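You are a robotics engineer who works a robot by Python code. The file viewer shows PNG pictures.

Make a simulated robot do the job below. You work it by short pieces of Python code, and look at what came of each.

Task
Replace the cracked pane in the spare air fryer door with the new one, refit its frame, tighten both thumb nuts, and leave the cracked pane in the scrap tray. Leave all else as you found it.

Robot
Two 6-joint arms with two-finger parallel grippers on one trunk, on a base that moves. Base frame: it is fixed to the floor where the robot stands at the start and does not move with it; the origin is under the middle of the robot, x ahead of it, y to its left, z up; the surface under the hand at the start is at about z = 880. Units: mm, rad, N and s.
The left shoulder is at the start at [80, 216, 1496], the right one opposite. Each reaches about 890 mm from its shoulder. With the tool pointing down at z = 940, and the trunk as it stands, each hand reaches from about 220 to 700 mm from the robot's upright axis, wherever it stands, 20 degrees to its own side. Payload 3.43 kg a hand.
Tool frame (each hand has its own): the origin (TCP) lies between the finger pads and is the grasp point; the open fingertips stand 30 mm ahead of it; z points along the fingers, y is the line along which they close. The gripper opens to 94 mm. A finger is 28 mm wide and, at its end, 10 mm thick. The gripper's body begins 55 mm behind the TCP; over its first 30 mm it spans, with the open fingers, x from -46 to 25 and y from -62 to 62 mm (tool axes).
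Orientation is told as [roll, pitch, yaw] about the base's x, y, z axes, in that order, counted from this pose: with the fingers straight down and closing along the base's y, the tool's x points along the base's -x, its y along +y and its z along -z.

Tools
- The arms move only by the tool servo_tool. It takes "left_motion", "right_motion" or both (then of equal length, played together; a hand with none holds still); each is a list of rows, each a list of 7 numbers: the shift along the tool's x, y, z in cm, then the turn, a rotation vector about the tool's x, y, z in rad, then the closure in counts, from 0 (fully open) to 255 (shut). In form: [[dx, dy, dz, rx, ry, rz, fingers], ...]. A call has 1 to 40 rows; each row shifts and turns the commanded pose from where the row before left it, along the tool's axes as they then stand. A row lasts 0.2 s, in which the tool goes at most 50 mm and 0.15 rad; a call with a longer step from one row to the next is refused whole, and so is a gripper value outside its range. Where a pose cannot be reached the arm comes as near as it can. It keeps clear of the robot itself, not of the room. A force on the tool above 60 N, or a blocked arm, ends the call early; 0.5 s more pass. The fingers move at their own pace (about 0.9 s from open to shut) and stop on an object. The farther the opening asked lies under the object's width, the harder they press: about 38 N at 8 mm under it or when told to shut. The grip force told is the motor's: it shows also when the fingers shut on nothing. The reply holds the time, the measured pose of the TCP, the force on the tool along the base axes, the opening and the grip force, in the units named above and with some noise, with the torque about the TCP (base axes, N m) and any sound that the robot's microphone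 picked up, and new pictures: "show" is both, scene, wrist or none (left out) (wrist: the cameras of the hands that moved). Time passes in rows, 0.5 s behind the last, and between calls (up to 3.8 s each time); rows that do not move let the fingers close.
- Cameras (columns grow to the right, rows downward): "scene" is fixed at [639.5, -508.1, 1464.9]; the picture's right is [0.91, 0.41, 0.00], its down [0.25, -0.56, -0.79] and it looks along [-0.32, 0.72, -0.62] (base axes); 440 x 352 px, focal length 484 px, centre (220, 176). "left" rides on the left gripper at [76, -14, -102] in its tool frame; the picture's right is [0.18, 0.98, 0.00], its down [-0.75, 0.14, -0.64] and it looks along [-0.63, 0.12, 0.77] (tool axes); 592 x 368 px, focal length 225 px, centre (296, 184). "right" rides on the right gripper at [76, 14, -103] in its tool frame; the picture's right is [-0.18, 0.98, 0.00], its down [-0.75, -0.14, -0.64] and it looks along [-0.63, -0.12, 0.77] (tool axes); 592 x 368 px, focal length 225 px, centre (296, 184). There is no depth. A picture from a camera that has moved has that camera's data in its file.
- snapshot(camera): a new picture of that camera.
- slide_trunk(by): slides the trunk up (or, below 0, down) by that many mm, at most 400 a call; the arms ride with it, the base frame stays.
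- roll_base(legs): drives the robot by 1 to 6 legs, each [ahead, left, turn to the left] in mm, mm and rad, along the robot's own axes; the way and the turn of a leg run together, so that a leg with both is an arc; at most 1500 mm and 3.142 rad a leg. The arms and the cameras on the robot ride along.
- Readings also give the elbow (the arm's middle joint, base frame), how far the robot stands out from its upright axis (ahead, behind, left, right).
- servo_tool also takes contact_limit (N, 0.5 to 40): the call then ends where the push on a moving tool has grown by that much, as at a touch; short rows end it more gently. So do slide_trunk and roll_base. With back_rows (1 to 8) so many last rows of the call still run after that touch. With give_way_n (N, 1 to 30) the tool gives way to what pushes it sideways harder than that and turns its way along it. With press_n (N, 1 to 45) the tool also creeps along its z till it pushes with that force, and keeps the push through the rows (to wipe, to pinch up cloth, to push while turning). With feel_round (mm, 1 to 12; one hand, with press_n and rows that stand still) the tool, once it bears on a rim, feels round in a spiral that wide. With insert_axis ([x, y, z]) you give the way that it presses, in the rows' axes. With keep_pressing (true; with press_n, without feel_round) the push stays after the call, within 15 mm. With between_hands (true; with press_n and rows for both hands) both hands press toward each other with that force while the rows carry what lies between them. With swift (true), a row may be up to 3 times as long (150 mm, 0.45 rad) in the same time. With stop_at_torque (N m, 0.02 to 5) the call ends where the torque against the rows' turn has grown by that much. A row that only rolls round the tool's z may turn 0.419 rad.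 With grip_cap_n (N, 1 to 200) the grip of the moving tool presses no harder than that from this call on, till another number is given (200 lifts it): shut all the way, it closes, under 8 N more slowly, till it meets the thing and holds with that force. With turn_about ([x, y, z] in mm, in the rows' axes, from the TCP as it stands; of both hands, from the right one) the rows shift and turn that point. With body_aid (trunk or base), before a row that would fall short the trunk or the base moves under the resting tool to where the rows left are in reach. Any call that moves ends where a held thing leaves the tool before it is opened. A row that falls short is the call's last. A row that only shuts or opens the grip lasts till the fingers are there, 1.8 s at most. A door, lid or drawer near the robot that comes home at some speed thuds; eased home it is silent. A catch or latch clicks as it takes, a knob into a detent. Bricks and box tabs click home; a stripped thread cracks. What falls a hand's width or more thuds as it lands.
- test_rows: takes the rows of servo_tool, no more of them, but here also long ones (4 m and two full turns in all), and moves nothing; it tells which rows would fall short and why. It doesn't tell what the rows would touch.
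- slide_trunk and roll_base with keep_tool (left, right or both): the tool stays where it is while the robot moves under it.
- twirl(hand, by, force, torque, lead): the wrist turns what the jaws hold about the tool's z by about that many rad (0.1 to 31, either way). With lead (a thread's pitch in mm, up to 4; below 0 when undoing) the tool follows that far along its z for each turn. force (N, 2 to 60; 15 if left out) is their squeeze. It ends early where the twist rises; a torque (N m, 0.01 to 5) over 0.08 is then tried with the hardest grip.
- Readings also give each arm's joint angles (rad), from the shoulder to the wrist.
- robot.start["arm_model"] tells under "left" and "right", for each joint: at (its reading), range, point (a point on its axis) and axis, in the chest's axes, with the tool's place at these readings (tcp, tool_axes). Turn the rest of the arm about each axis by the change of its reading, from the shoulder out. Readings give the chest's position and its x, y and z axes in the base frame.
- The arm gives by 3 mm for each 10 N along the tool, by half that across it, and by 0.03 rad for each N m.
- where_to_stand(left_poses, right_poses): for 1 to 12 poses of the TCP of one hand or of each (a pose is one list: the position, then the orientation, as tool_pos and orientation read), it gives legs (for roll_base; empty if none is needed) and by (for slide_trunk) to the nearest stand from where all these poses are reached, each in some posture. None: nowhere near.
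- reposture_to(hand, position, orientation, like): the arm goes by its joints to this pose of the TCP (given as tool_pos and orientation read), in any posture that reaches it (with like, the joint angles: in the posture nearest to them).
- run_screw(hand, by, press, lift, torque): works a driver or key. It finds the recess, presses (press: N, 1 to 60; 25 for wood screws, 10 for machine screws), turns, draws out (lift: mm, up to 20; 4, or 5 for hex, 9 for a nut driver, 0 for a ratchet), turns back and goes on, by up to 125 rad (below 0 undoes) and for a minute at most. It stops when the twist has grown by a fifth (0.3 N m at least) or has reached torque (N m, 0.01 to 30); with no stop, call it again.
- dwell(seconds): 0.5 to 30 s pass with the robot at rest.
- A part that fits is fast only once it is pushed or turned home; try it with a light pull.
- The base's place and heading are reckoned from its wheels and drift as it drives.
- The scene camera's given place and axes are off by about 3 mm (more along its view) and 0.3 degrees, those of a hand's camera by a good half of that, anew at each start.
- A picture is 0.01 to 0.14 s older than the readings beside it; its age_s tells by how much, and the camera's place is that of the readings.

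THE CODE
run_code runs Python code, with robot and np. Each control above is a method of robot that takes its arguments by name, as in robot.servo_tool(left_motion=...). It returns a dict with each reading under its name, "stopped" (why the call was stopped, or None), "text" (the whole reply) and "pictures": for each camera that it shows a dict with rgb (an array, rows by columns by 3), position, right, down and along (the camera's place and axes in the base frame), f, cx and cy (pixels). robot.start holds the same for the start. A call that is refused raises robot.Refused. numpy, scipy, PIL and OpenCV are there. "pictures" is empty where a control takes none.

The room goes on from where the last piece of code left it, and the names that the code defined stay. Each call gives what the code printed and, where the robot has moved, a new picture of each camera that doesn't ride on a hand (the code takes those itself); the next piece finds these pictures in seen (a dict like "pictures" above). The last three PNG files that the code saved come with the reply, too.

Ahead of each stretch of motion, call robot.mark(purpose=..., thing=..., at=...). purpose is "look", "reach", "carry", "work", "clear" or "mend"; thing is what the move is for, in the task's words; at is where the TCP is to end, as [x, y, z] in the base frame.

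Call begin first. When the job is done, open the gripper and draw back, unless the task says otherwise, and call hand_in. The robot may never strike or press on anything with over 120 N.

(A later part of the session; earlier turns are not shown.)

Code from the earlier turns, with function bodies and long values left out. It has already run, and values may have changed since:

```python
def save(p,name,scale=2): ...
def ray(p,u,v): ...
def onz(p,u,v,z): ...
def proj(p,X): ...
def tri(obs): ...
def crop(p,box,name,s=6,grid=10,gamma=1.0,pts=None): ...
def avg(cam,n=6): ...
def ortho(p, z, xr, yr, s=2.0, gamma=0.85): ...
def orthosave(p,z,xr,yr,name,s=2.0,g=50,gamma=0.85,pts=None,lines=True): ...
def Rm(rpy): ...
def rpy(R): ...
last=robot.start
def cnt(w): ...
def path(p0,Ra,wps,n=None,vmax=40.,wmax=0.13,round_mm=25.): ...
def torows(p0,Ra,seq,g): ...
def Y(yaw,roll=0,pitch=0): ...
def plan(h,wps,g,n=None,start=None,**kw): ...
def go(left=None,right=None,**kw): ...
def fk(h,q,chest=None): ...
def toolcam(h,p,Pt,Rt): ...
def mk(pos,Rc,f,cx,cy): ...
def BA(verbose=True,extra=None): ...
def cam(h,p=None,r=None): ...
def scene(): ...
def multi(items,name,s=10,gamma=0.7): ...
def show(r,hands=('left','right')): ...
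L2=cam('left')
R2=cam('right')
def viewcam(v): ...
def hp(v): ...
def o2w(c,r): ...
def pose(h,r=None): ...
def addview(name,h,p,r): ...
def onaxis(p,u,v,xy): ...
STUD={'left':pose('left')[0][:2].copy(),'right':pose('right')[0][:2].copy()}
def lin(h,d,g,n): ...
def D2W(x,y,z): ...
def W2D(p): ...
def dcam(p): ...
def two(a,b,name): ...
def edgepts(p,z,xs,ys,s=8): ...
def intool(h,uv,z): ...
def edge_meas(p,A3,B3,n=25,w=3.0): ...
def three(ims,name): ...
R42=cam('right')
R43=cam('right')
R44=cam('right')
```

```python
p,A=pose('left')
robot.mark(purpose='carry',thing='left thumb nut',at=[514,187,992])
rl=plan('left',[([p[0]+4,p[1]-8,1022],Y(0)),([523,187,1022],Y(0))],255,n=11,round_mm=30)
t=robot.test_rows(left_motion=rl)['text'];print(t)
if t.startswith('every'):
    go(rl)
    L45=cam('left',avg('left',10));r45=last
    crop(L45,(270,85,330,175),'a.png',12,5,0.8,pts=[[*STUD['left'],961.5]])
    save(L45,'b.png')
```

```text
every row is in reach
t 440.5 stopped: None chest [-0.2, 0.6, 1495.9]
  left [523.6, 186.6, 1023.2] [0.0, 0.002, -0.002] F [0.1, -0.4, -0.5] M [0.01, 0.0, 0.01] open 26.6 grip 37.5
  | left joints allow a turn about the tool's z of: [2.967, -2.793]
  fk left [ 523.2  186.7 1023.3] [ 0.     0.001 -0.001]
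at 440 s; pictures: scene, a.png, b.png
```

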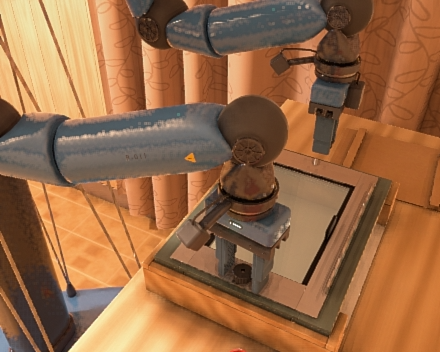

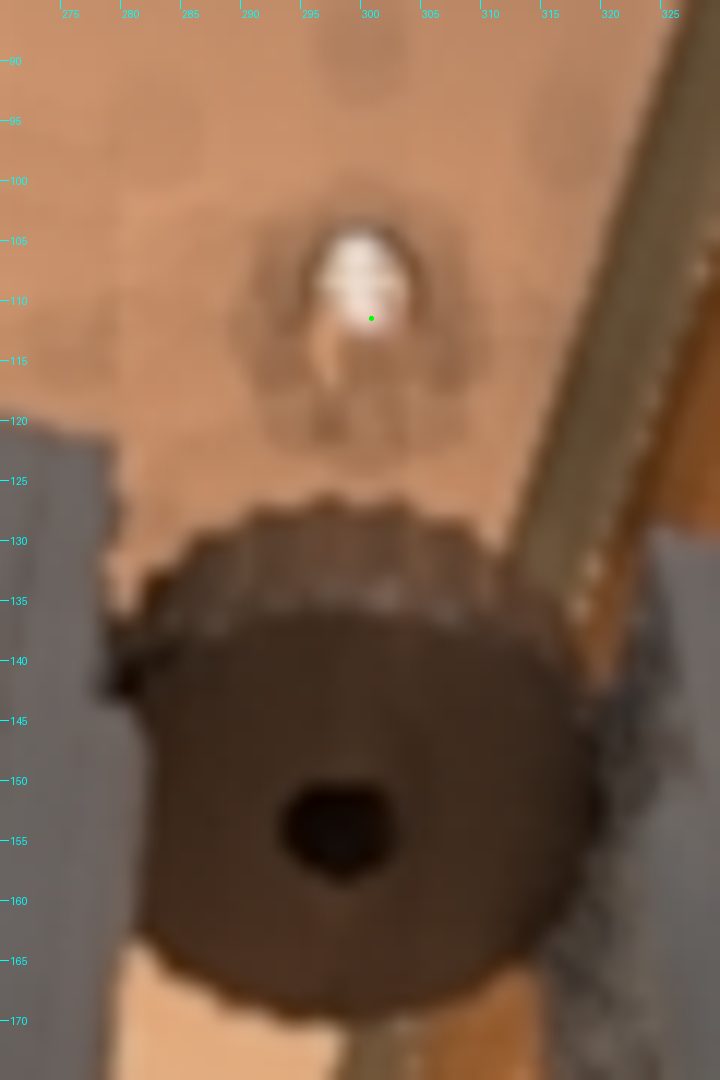

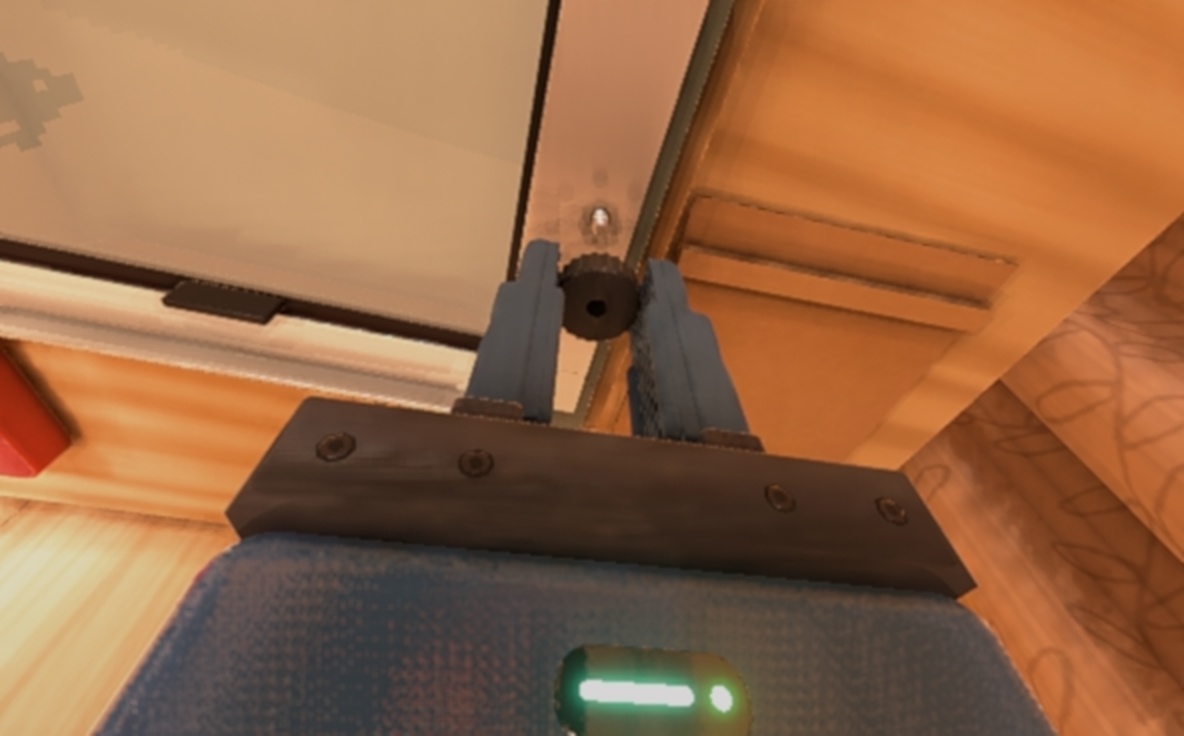

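```python
b=onz(L45,300,108.7,950.5);t_=onz(L45,300,114.6,961.5);offL=intool('left',(298.2,154.0),19.8)
print(b,t_,W2D(b),W2D(t_),offL)
stL=(b+t_)/2
tL=stL-Y(0)@np.array([offL[0],offL[1],0]);tL[2]=997.5;print(tL)
go(plan('left',[(tL+[0,0,8],Y(0)),(tL,Y(0))],255,n=5,round_mm=4))
L46=cam('left',avg('left',10));r46=last
three([orthosave(dcam(p),950.5,(-85,125),(95,185),None,6,10,0.9) for p in (L45,L46)],'a.png')
three([orthosave(dcam(p),947.5,(50,125),(-40,50),None,6,10,0.6) for p in (L45,L46)],'b.png')
print(W2D(pose('left')[0]+pose('left')[1]@offL))
```

```text
[516.113 186.939 950.5  ] [516.305 186.859 961.5  ] [  2.338 146.038 950.5  ] [  2.535 145.971 961.5  ] [-1.13   0.076 19.8  ]
[515.079 186.823 997.5  ]
t 441.7 stopped: None chest [0.1, 0.5, 1495.9]
  left [515.6, 187.0, 997.5] [0.0, 0.002, -0.002] F [-0.1, 0.9, 0.5] M [0.0, 0.01, 0.04] open 26.6 grip 37.8
  | left joints allow a turn about the tool's z of: [2.967, -2.793]
  fk left [515.3 187.2 997.7] [ 0.     0.002 -0.001]
[  2.585 146.357 977.91 ]
at 442 s; pictures: scene, a.png, b.png
```

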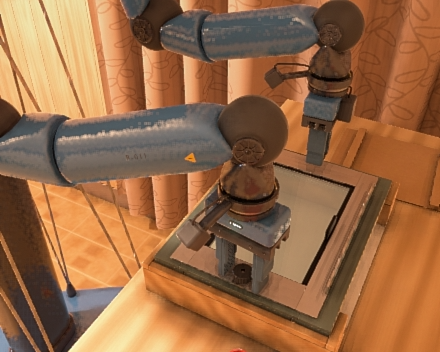

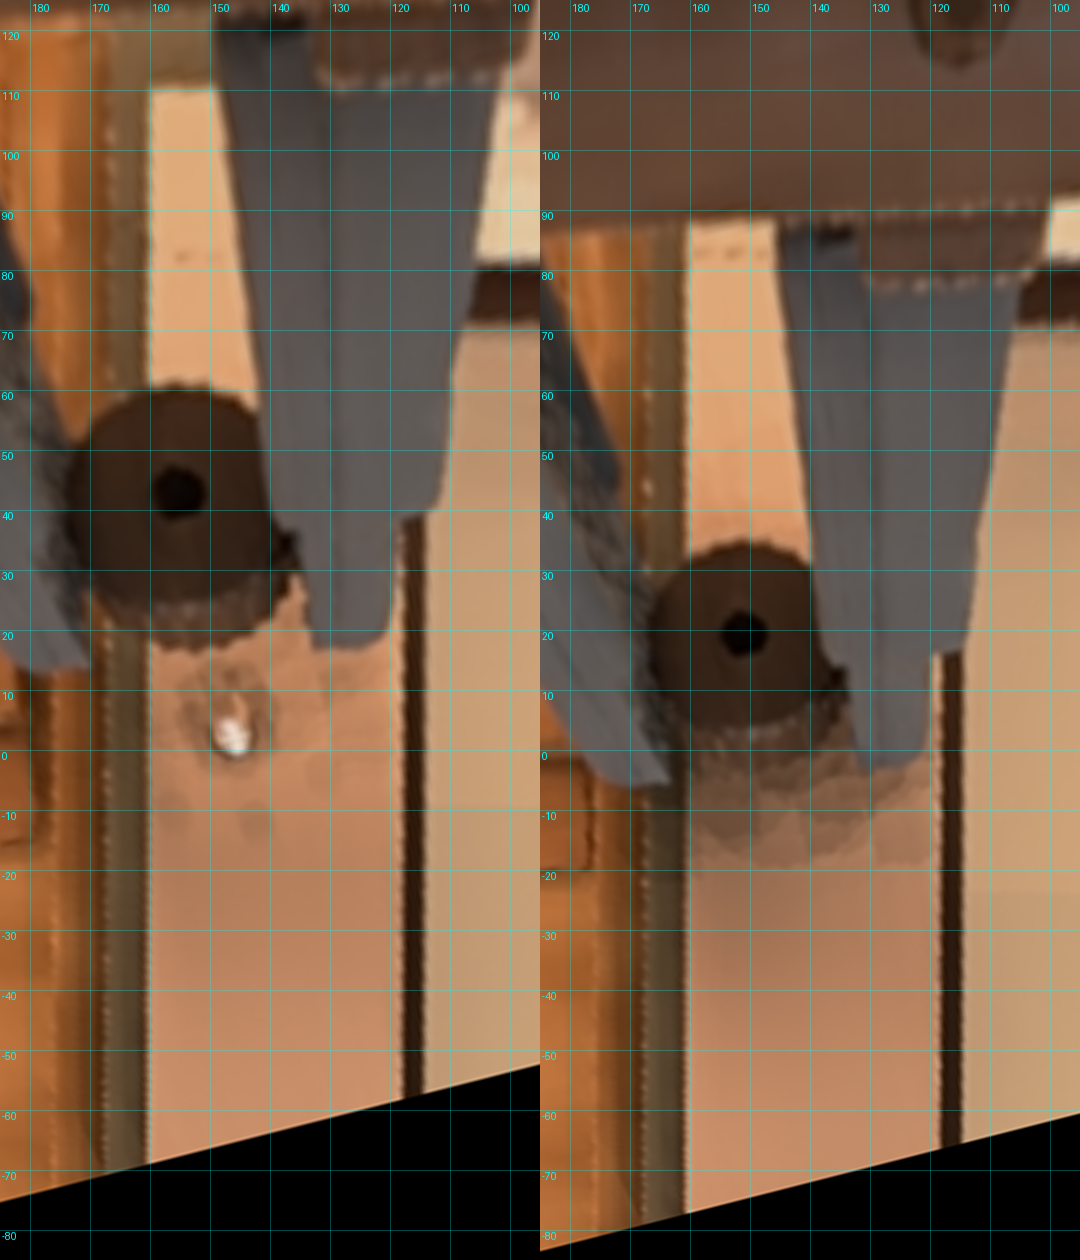

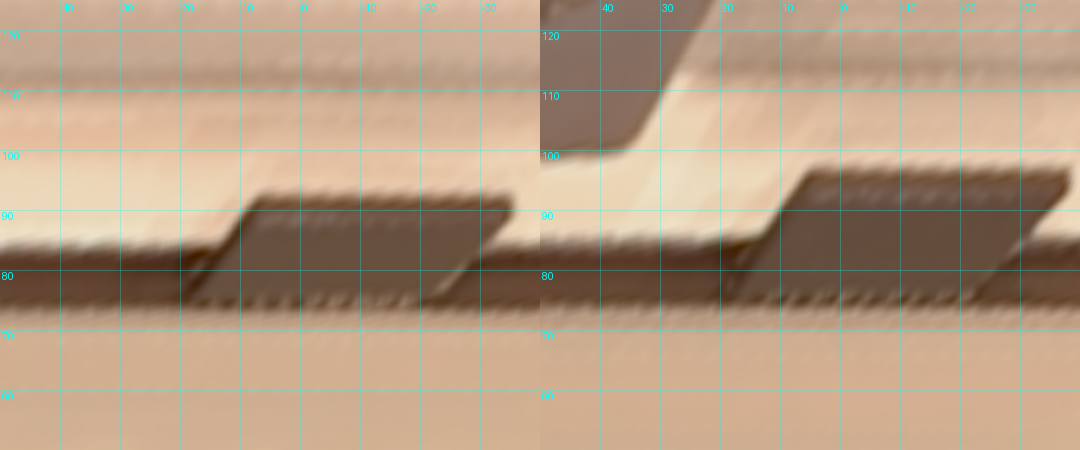

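```python
go(lin('left',[0,0,-10],255,7),contact_limit=4)
```

```text
t 443.5 stopped: stopped in row 7 (left hand): the force on the tool changed by as much as was asked; the commanded pose now lies on the row's line, as far along as the tool got chest [-0.0, 0.6, 1495.8]
  left [516.0, 187.0, 990.4] [0.0, 0.002, -0.002] F [0.0, 0.7, -1.7] M [0.01, -0.01, 0.01] open 26.6 grip 38.4
  | left joints allow a turn about the tool's z of: [2.967, -2.793]
  | stopped in row 7 (left hand): the force on the tool changed by as much as was asked; the commanded pose now lies on the row's line, as far along as the tool got
  fk left [514.8 186.8 990.3] [ 0.     0.002 -0.002]
at 444 s; pictures: scene
```

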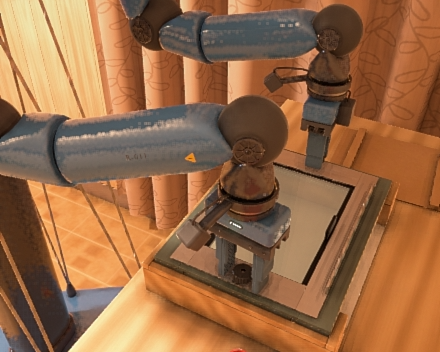

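```python
robot.mark(purpose='work',thing='left thumb nut',at=[514.8,186.8,984])
r=go([[0]*6+[255]]*2+[[0,0,0,0,0,0.3,255]]*8,press_n=4,stop_at_torque=0.2)
F=np.array(r['left_contact_force'])
if r['stopped'] is None and np.linalg.norm(F[:2])<7:
    r=show(robot.twirl(hand='left',by=31,force=15,lead=1.5),['left'])
L47=cam('left');r47=last
multi([(L2,(265,115,335,185)),(L47,(265,115,335,185))],'a.png',8,0.6)
```

```text
t 446.0 stopped: None chest [-0.2, 0.6, 1495.9]
  left [516.2, 187.2, 990.0] [-0.001, 0.002, -2.402] F [-1.2, 0.5, 3.9] M [-0.01, 0.02, 0.02] open 26.6 grip 38.2
  | left joints allow a turn about the tool's z of: [0.524, -5.236]
  fk left [515.2 187.4 989.6] [-0.     0.001 -2.401]
t 513.7 stopped: None chest [0.8, -0.7, 1495.9]
  left [515.8, 185.7, 986.4] [-0.008, -0.001, -2.588] F [0.0, 0.2, 0.4] M [-0.03, -0.01, 0.03] open 41.9 grip 0.1
  | fingers rolled: 19.024
  | strokes: 7
  fk left [515.9 185.5 986.2] [-0.007 -0.001 -2.588]
at 514 s; pictures: scene, a.png
```

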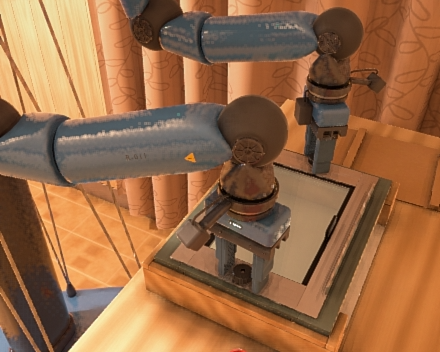

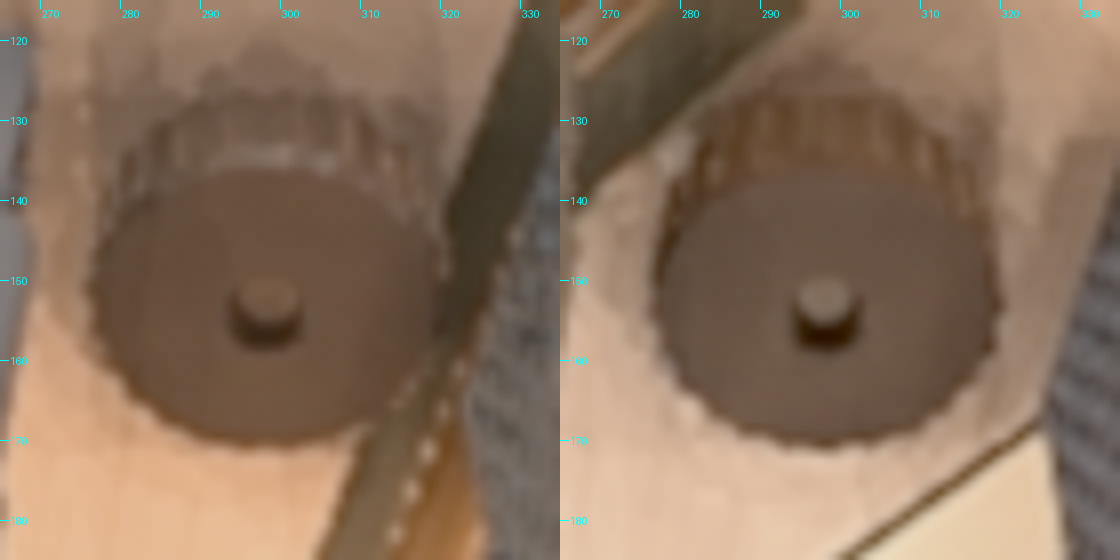

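```python
back=[[0,0,0.015,0,0,-0.39,cnt(42)]]*11
go(back+[[0]*6+[255]])
r=go([[0,0,0.003,0,0,0.14,255]]*32,stop_at_torque=0.25)
L48=cam('left');r48=last
multi([(L2,(265,115,335,185)),(L48,(265,115,335,185))],'a.png',8,0.6)
```

```text
t 517.4 stopped: None chest [0.6, -0.7, 1495.9]
  left [515.8, 185.8, 984.4] [0.003, -0.005, 1.705] F [-1.1, 0.3, 1.1] M [-0.05, 0.05, 0.05] open 26.3 grip 37.5
  | left joints allow a turn about the tool's z of: [4.712, -1.222]
  fk left [515.5 185.6 984.6] [ 0.003 -0.005  1.707]
t 526.0 stopped: None chest [0.2, 0.0, 1495.4]
  left [516.0, 187.2, 984.2] [-0.001, -0.001, -2.762] F [1.3, 1.0, -0.2] M [0.06, -0.07, 0.27] open 26.3 grip 38.1
  | left joints allow a turn about the tool's z of: [0.175, -5.585]
  fk left [515.6 186.8 984.3] [-0.001  0.    -2.762]
at 526 s; pictures: scene, a.png
```

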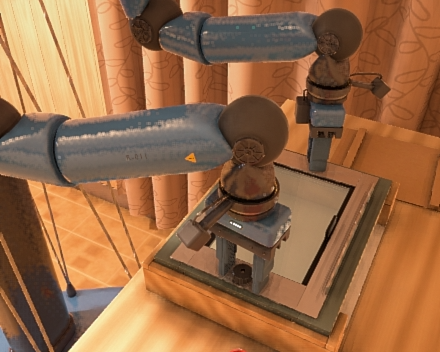

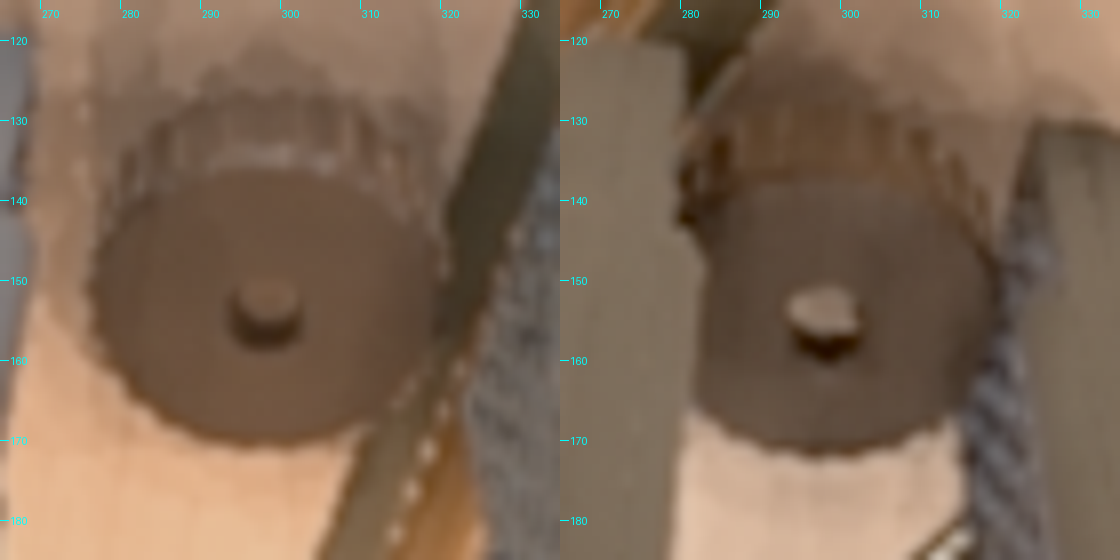

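```python
go([[0]*6+[cnt(38)]]+[[0,0,0,0,0,-0.38,cnt(38)]]*4+[[0]*6+[255]])
y0=last['left_orientation'][2]
r=go([[0,0,0.0012,0,0,0.06,255]]*25,stop_at_torque=0.45)
print('turned',y0-r['left_orientation'][2])
L49=cam('left');r49=last
multi([(L48,(265,115,335,185)),(L49,(265,115,335,185))],'a.png',8,0.6)
```

```text
t 528.6 stopped: None chest [0.1, 0.3, 1495.8]
  left [515.8, 186.8, 984.2] [-0.001, 0.001, -1.253] F [1.4, 0.8, 0.2] M [-0.04, 0.01, 0.05] open 26.6 grip 37.9
  | left joints allow a turn about the tool's z of: [1.745, -4.189]
  fk left [515.  186.4 984.2] [-0.002  0.003 -1.254]
t 534.6 stopped: stopped in row 24 (left hand): the torque grew by the amount asked; the commanded pose is now the measured one chest [-0.1, 0.4, 1495.8]
  left [515.8, 187.2, 984.1] [-0.004, 0.0, -2.586] F [-0.5, 0.6, 0.5] M [0.11, 0.06, -0.15] open 26.0 grip 38.0
  | left joints allow a turn about the tool's z of: [0.349, -5.411]
  | stopped in row 24 (left hand): the torque grew by the amount asked; the commanded pose is now the measured one
  fk left [515.3 187.  984.1] [-0.003  0.    -2.585]
turned 1.333
at 535 s; pictures: scene, a.png
```

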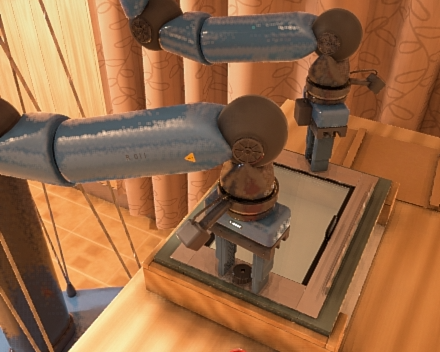

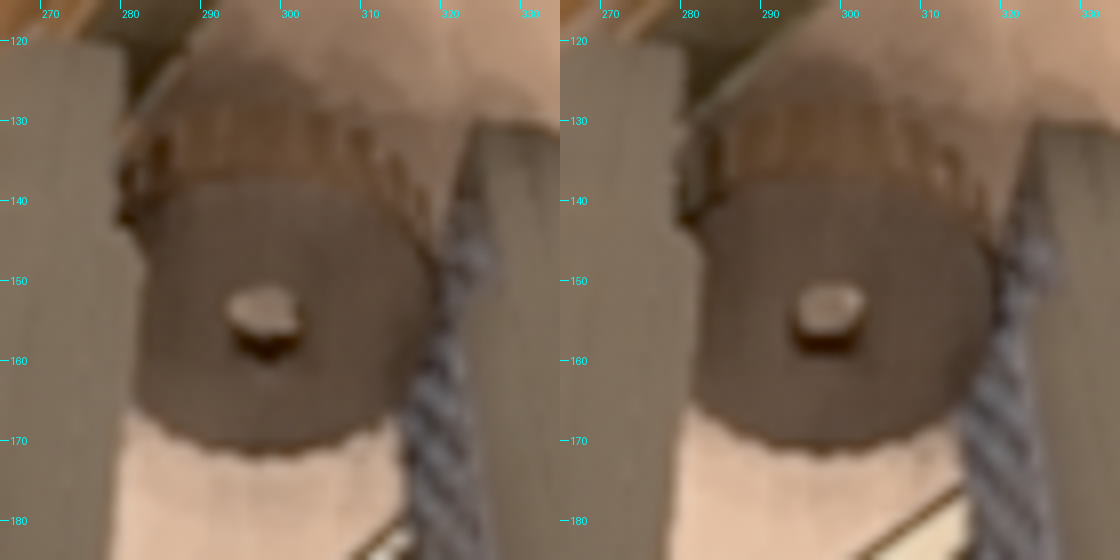

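```python
robot.mark(purpose='work',thing='right thumb nut',at=[494,-104.3,984.5])
go([[0]*6+[cnt(50)]],[[0]*6+[255]])
y0=last['right_orientation'][2]
r=go(right=[[0,0,0.0012,0,0,0.06,255]]*40,stop_at_torque=0.47)
print('turned',y0-r['right_orientation'][2])
R50=cam('right');r50=last
multi([(R2,(265,115,335,185)),(R44,(265,115,335,185)),(R50,(265,115,335,185))],'a.png',8,0.6)
```

```text
t 536.3 stopped: None chest [-0.2, 0.2, 1495.8]
  left [516.2, 187.4, 983.8] [-0.002, 0.0, -2.576] F [-0.3, -0.7, 0.9] M [0.02, -0.02, -0.01] open 50.5 grip 0.0
  right [494.1, -104.0, 985.4] [0.015, -0.004, 1.39] F [-0.2, -0.5, 0.7] M [-0.01, -0.01, 0.03] open 26.2 grip 38.0
  | left joints allow a turn about the tool's z of: [0.349, -5.411]
  | right joints allow a turn about the tool's z of: [4.014, -1.745]
  fk left [515.7 187.  983.9] [-0.002 -0.    -2.576]
  fk right [ 494.  -104.   985.2] [ 0.015 -0.004  1.391]
t 540.9 stopped: stopped in row 15 (right hand): the torque grew by the amount asked; the commanded pose is now the measured one chest [-0.2, 0.4, 1495.7]
  right [494.6, -104.5, 985.3] [0.011, 0.003, 0.603] F [0.2, -0.2, 0.5] M [0.06, 0.12, -0.2] open 26.2 grip 37.6
  | right joints allow a turn about the tool's z of: [3.316, -2.618]
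  | stopped in row 15 (right hand): the torque grew by the amount asked; the commanded pose is now the measured one
  fk right [ 494.4 -104.5  984.9] [0.011 0.004 0.602]
turned 0.7869999999999999
at 541 s; pictures: scene, a.png
```

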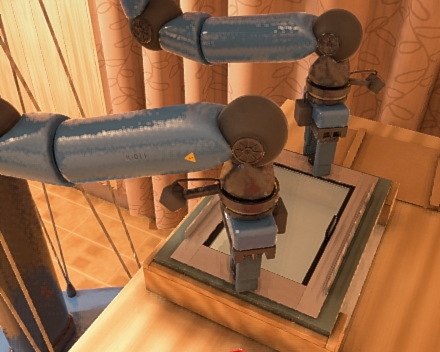

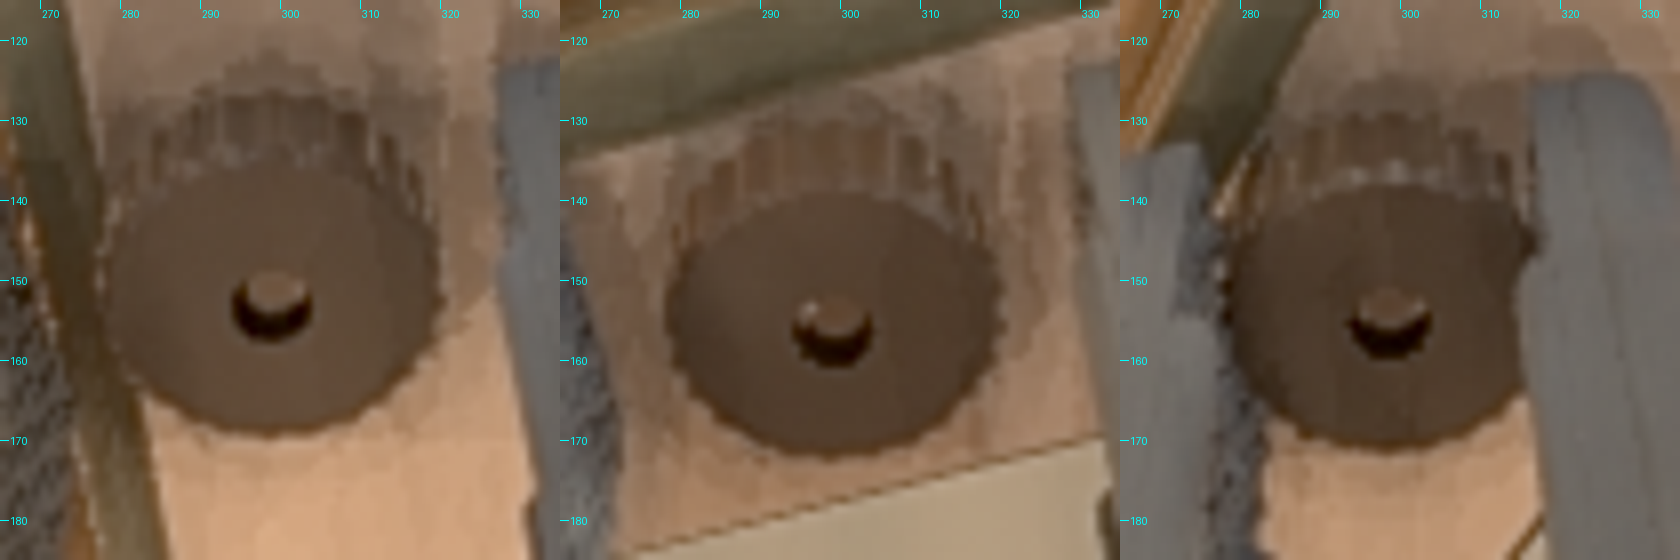

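```python
robot.mark(purpose='clear',thing='both thumb nuts',at=[500,-200,1045])
go(right=[[0]*6+[cnt(50)]])
pl,Al=pose('left');pr,Ar=pose('right')
rl=plan('left',[(pl+[0,0,40],Al),([535,290,1055],Y(-2.2))],0,n=7,round_mm=15)
rr=plan('right',[(pr+[0,0,40],Ar),([505,-205,1048],Y(0.3))],0,n=7,round_mm=15)
for i in range(2): rl[i][6]=rr[i][6]=cnt(50)
t=robot.test_rows(left_motion=rl,right_motion=rr)['text'];print(t)
if t.startswith('every'):
    go(rl,rr)
    L51=cam('left');R51=cam('right');S51=scene()
    save(L51,'a.png');save(R51,'b.png');crop(S51,(130,110,440,352),'c.png',4,20,0.8)
```

```text
t 541.7 stopped: None chest [-0.0, 0.2, 1495.8]
  right [495.7, -103.9, 984.8] [0.011, 0.005, 0.612] F [0.1, 0.5, -0.8] M [0.0, 0.0, 0.03] open 50.1 grip 0.0
  | right joints allow a turn about the tool's z of: [3.316, -2.618]
  fk right [ 495.  -104.3  984.4] [0.011 0.006 0.612]
every row is in reach
t 543.5 stopped: None chest [0.1, 0.3, 1495.8]
  left [535.0, 287.6, 1053.0] [0.002, -0.001, -2.201] F [-0.8, 0.2, 0.0] M [0.01, 0.02, 0.0] open 93.9 grip 0.1
  right [506.0, -205.0, 1048.3] [0.003, -0.004, 0.301] F [0.8, -0.2, 0.4] M [0.0, 0.01, -0.02] open 94.2 grip 0.0
  | left joints allow a turn about the tool's z of: [0.524, -5.236]
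  | right joints allow a turn about the tool's z of: [3.142, -2.618]
  fk left [ 534.9  288.  1053.9] [ 0.002 -0.001 -2.201]
  fk right [ 505.3 -205.  1048.7] [ 0.002 -0.004  0.302]
at 544 s; pictures: scene, a.png, b.png, c.png
```

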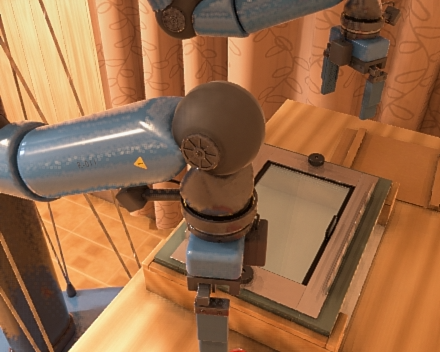

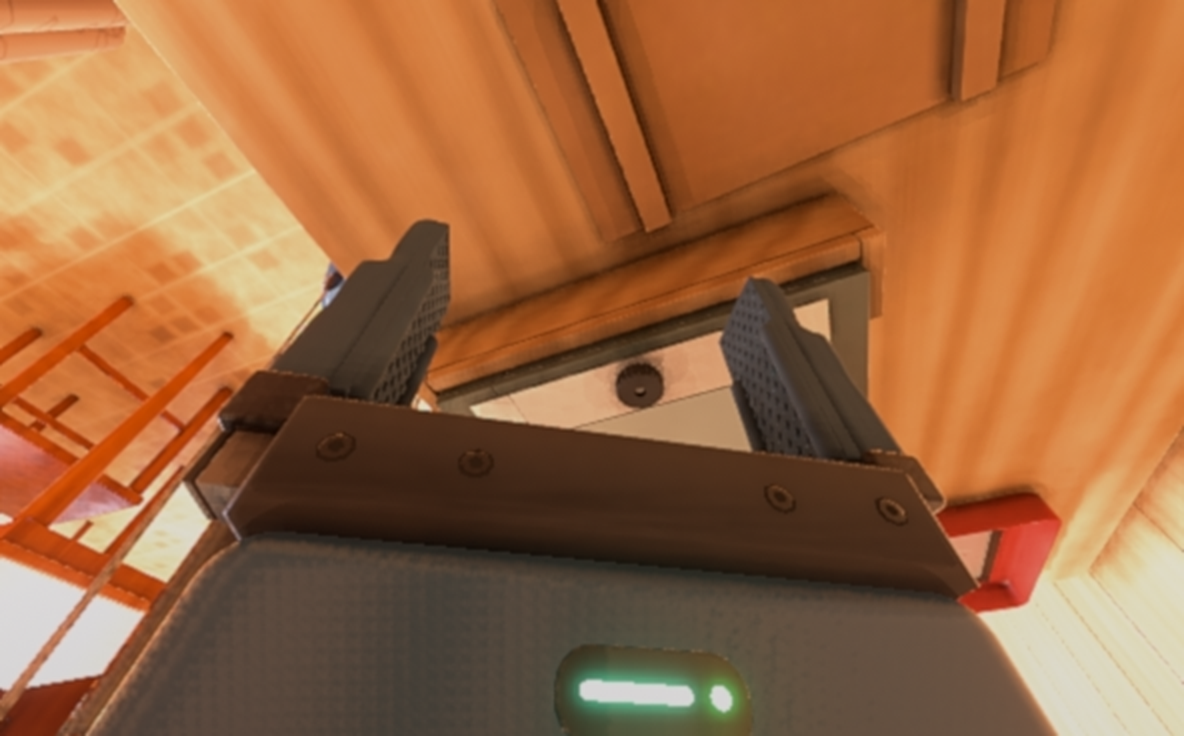

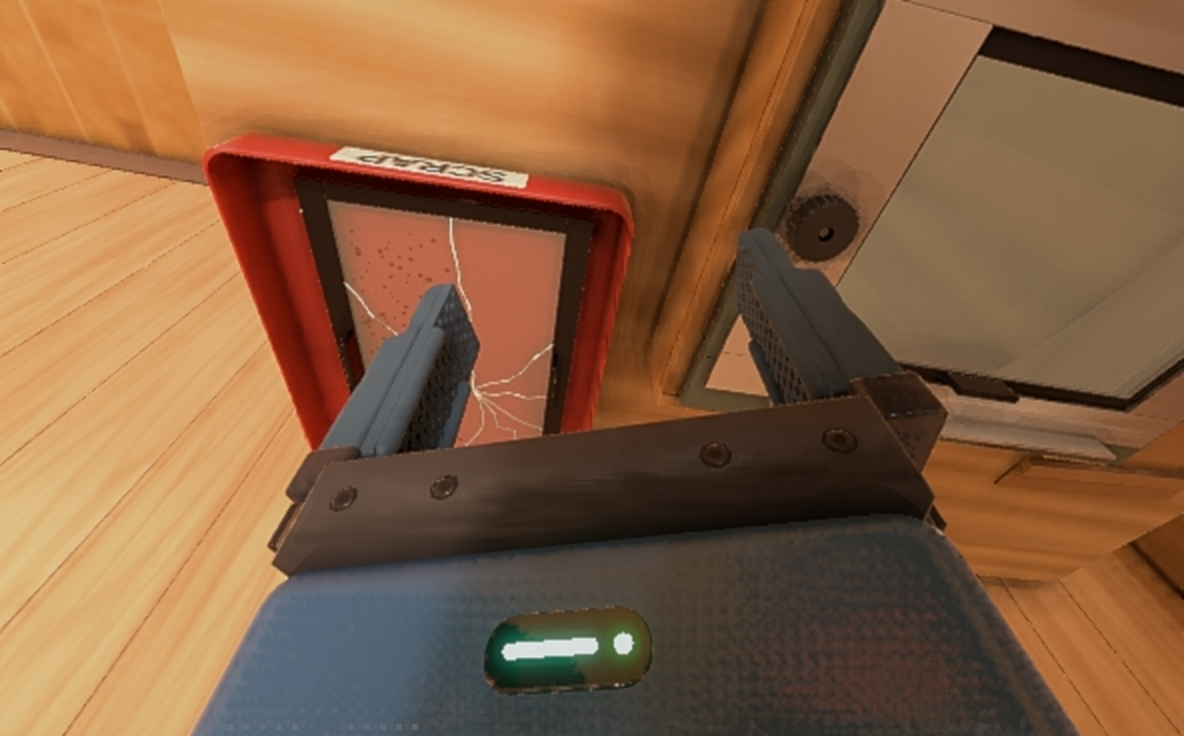

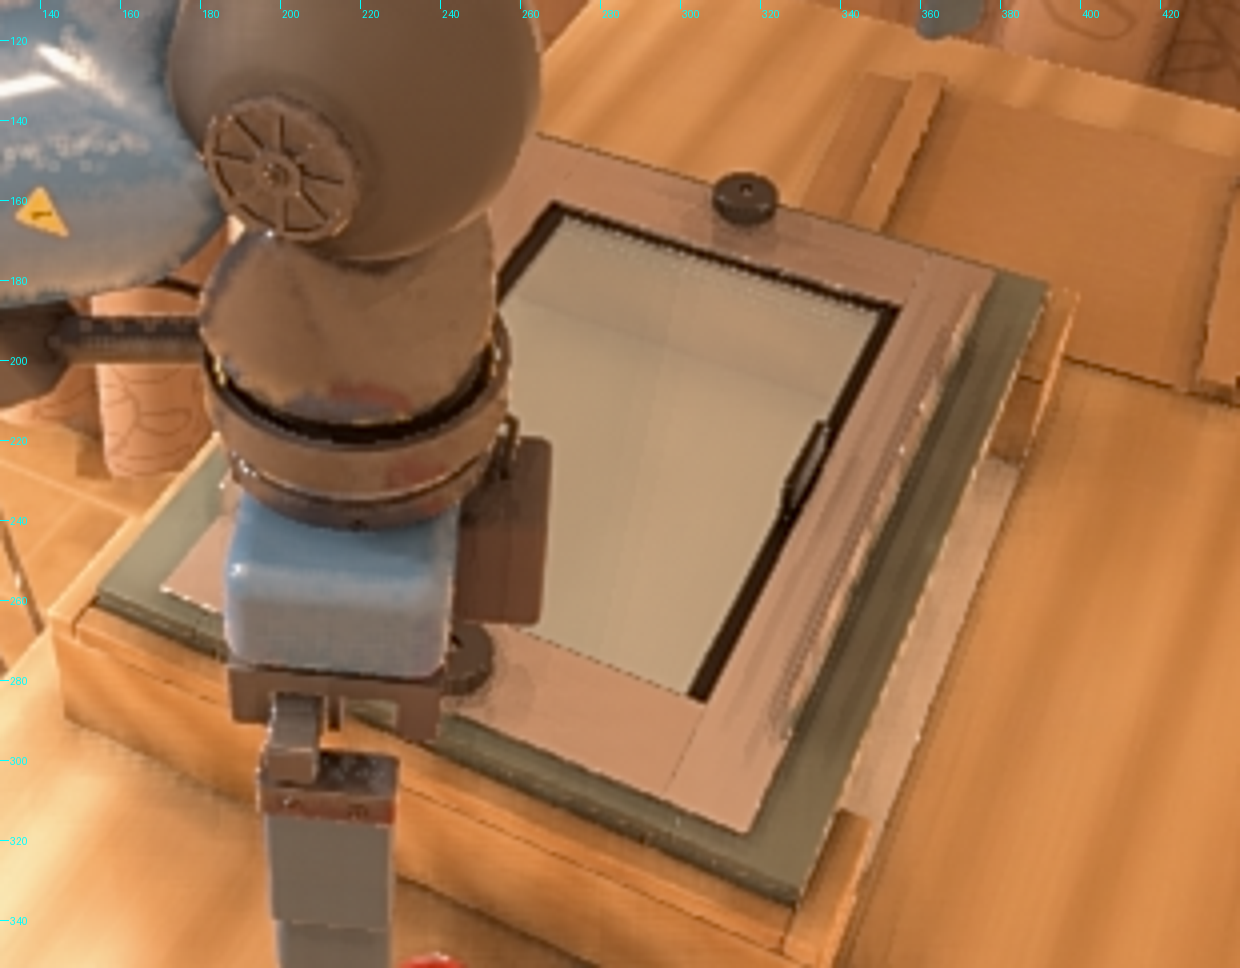

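Request:
hand_in()

```text
Handed in.
```

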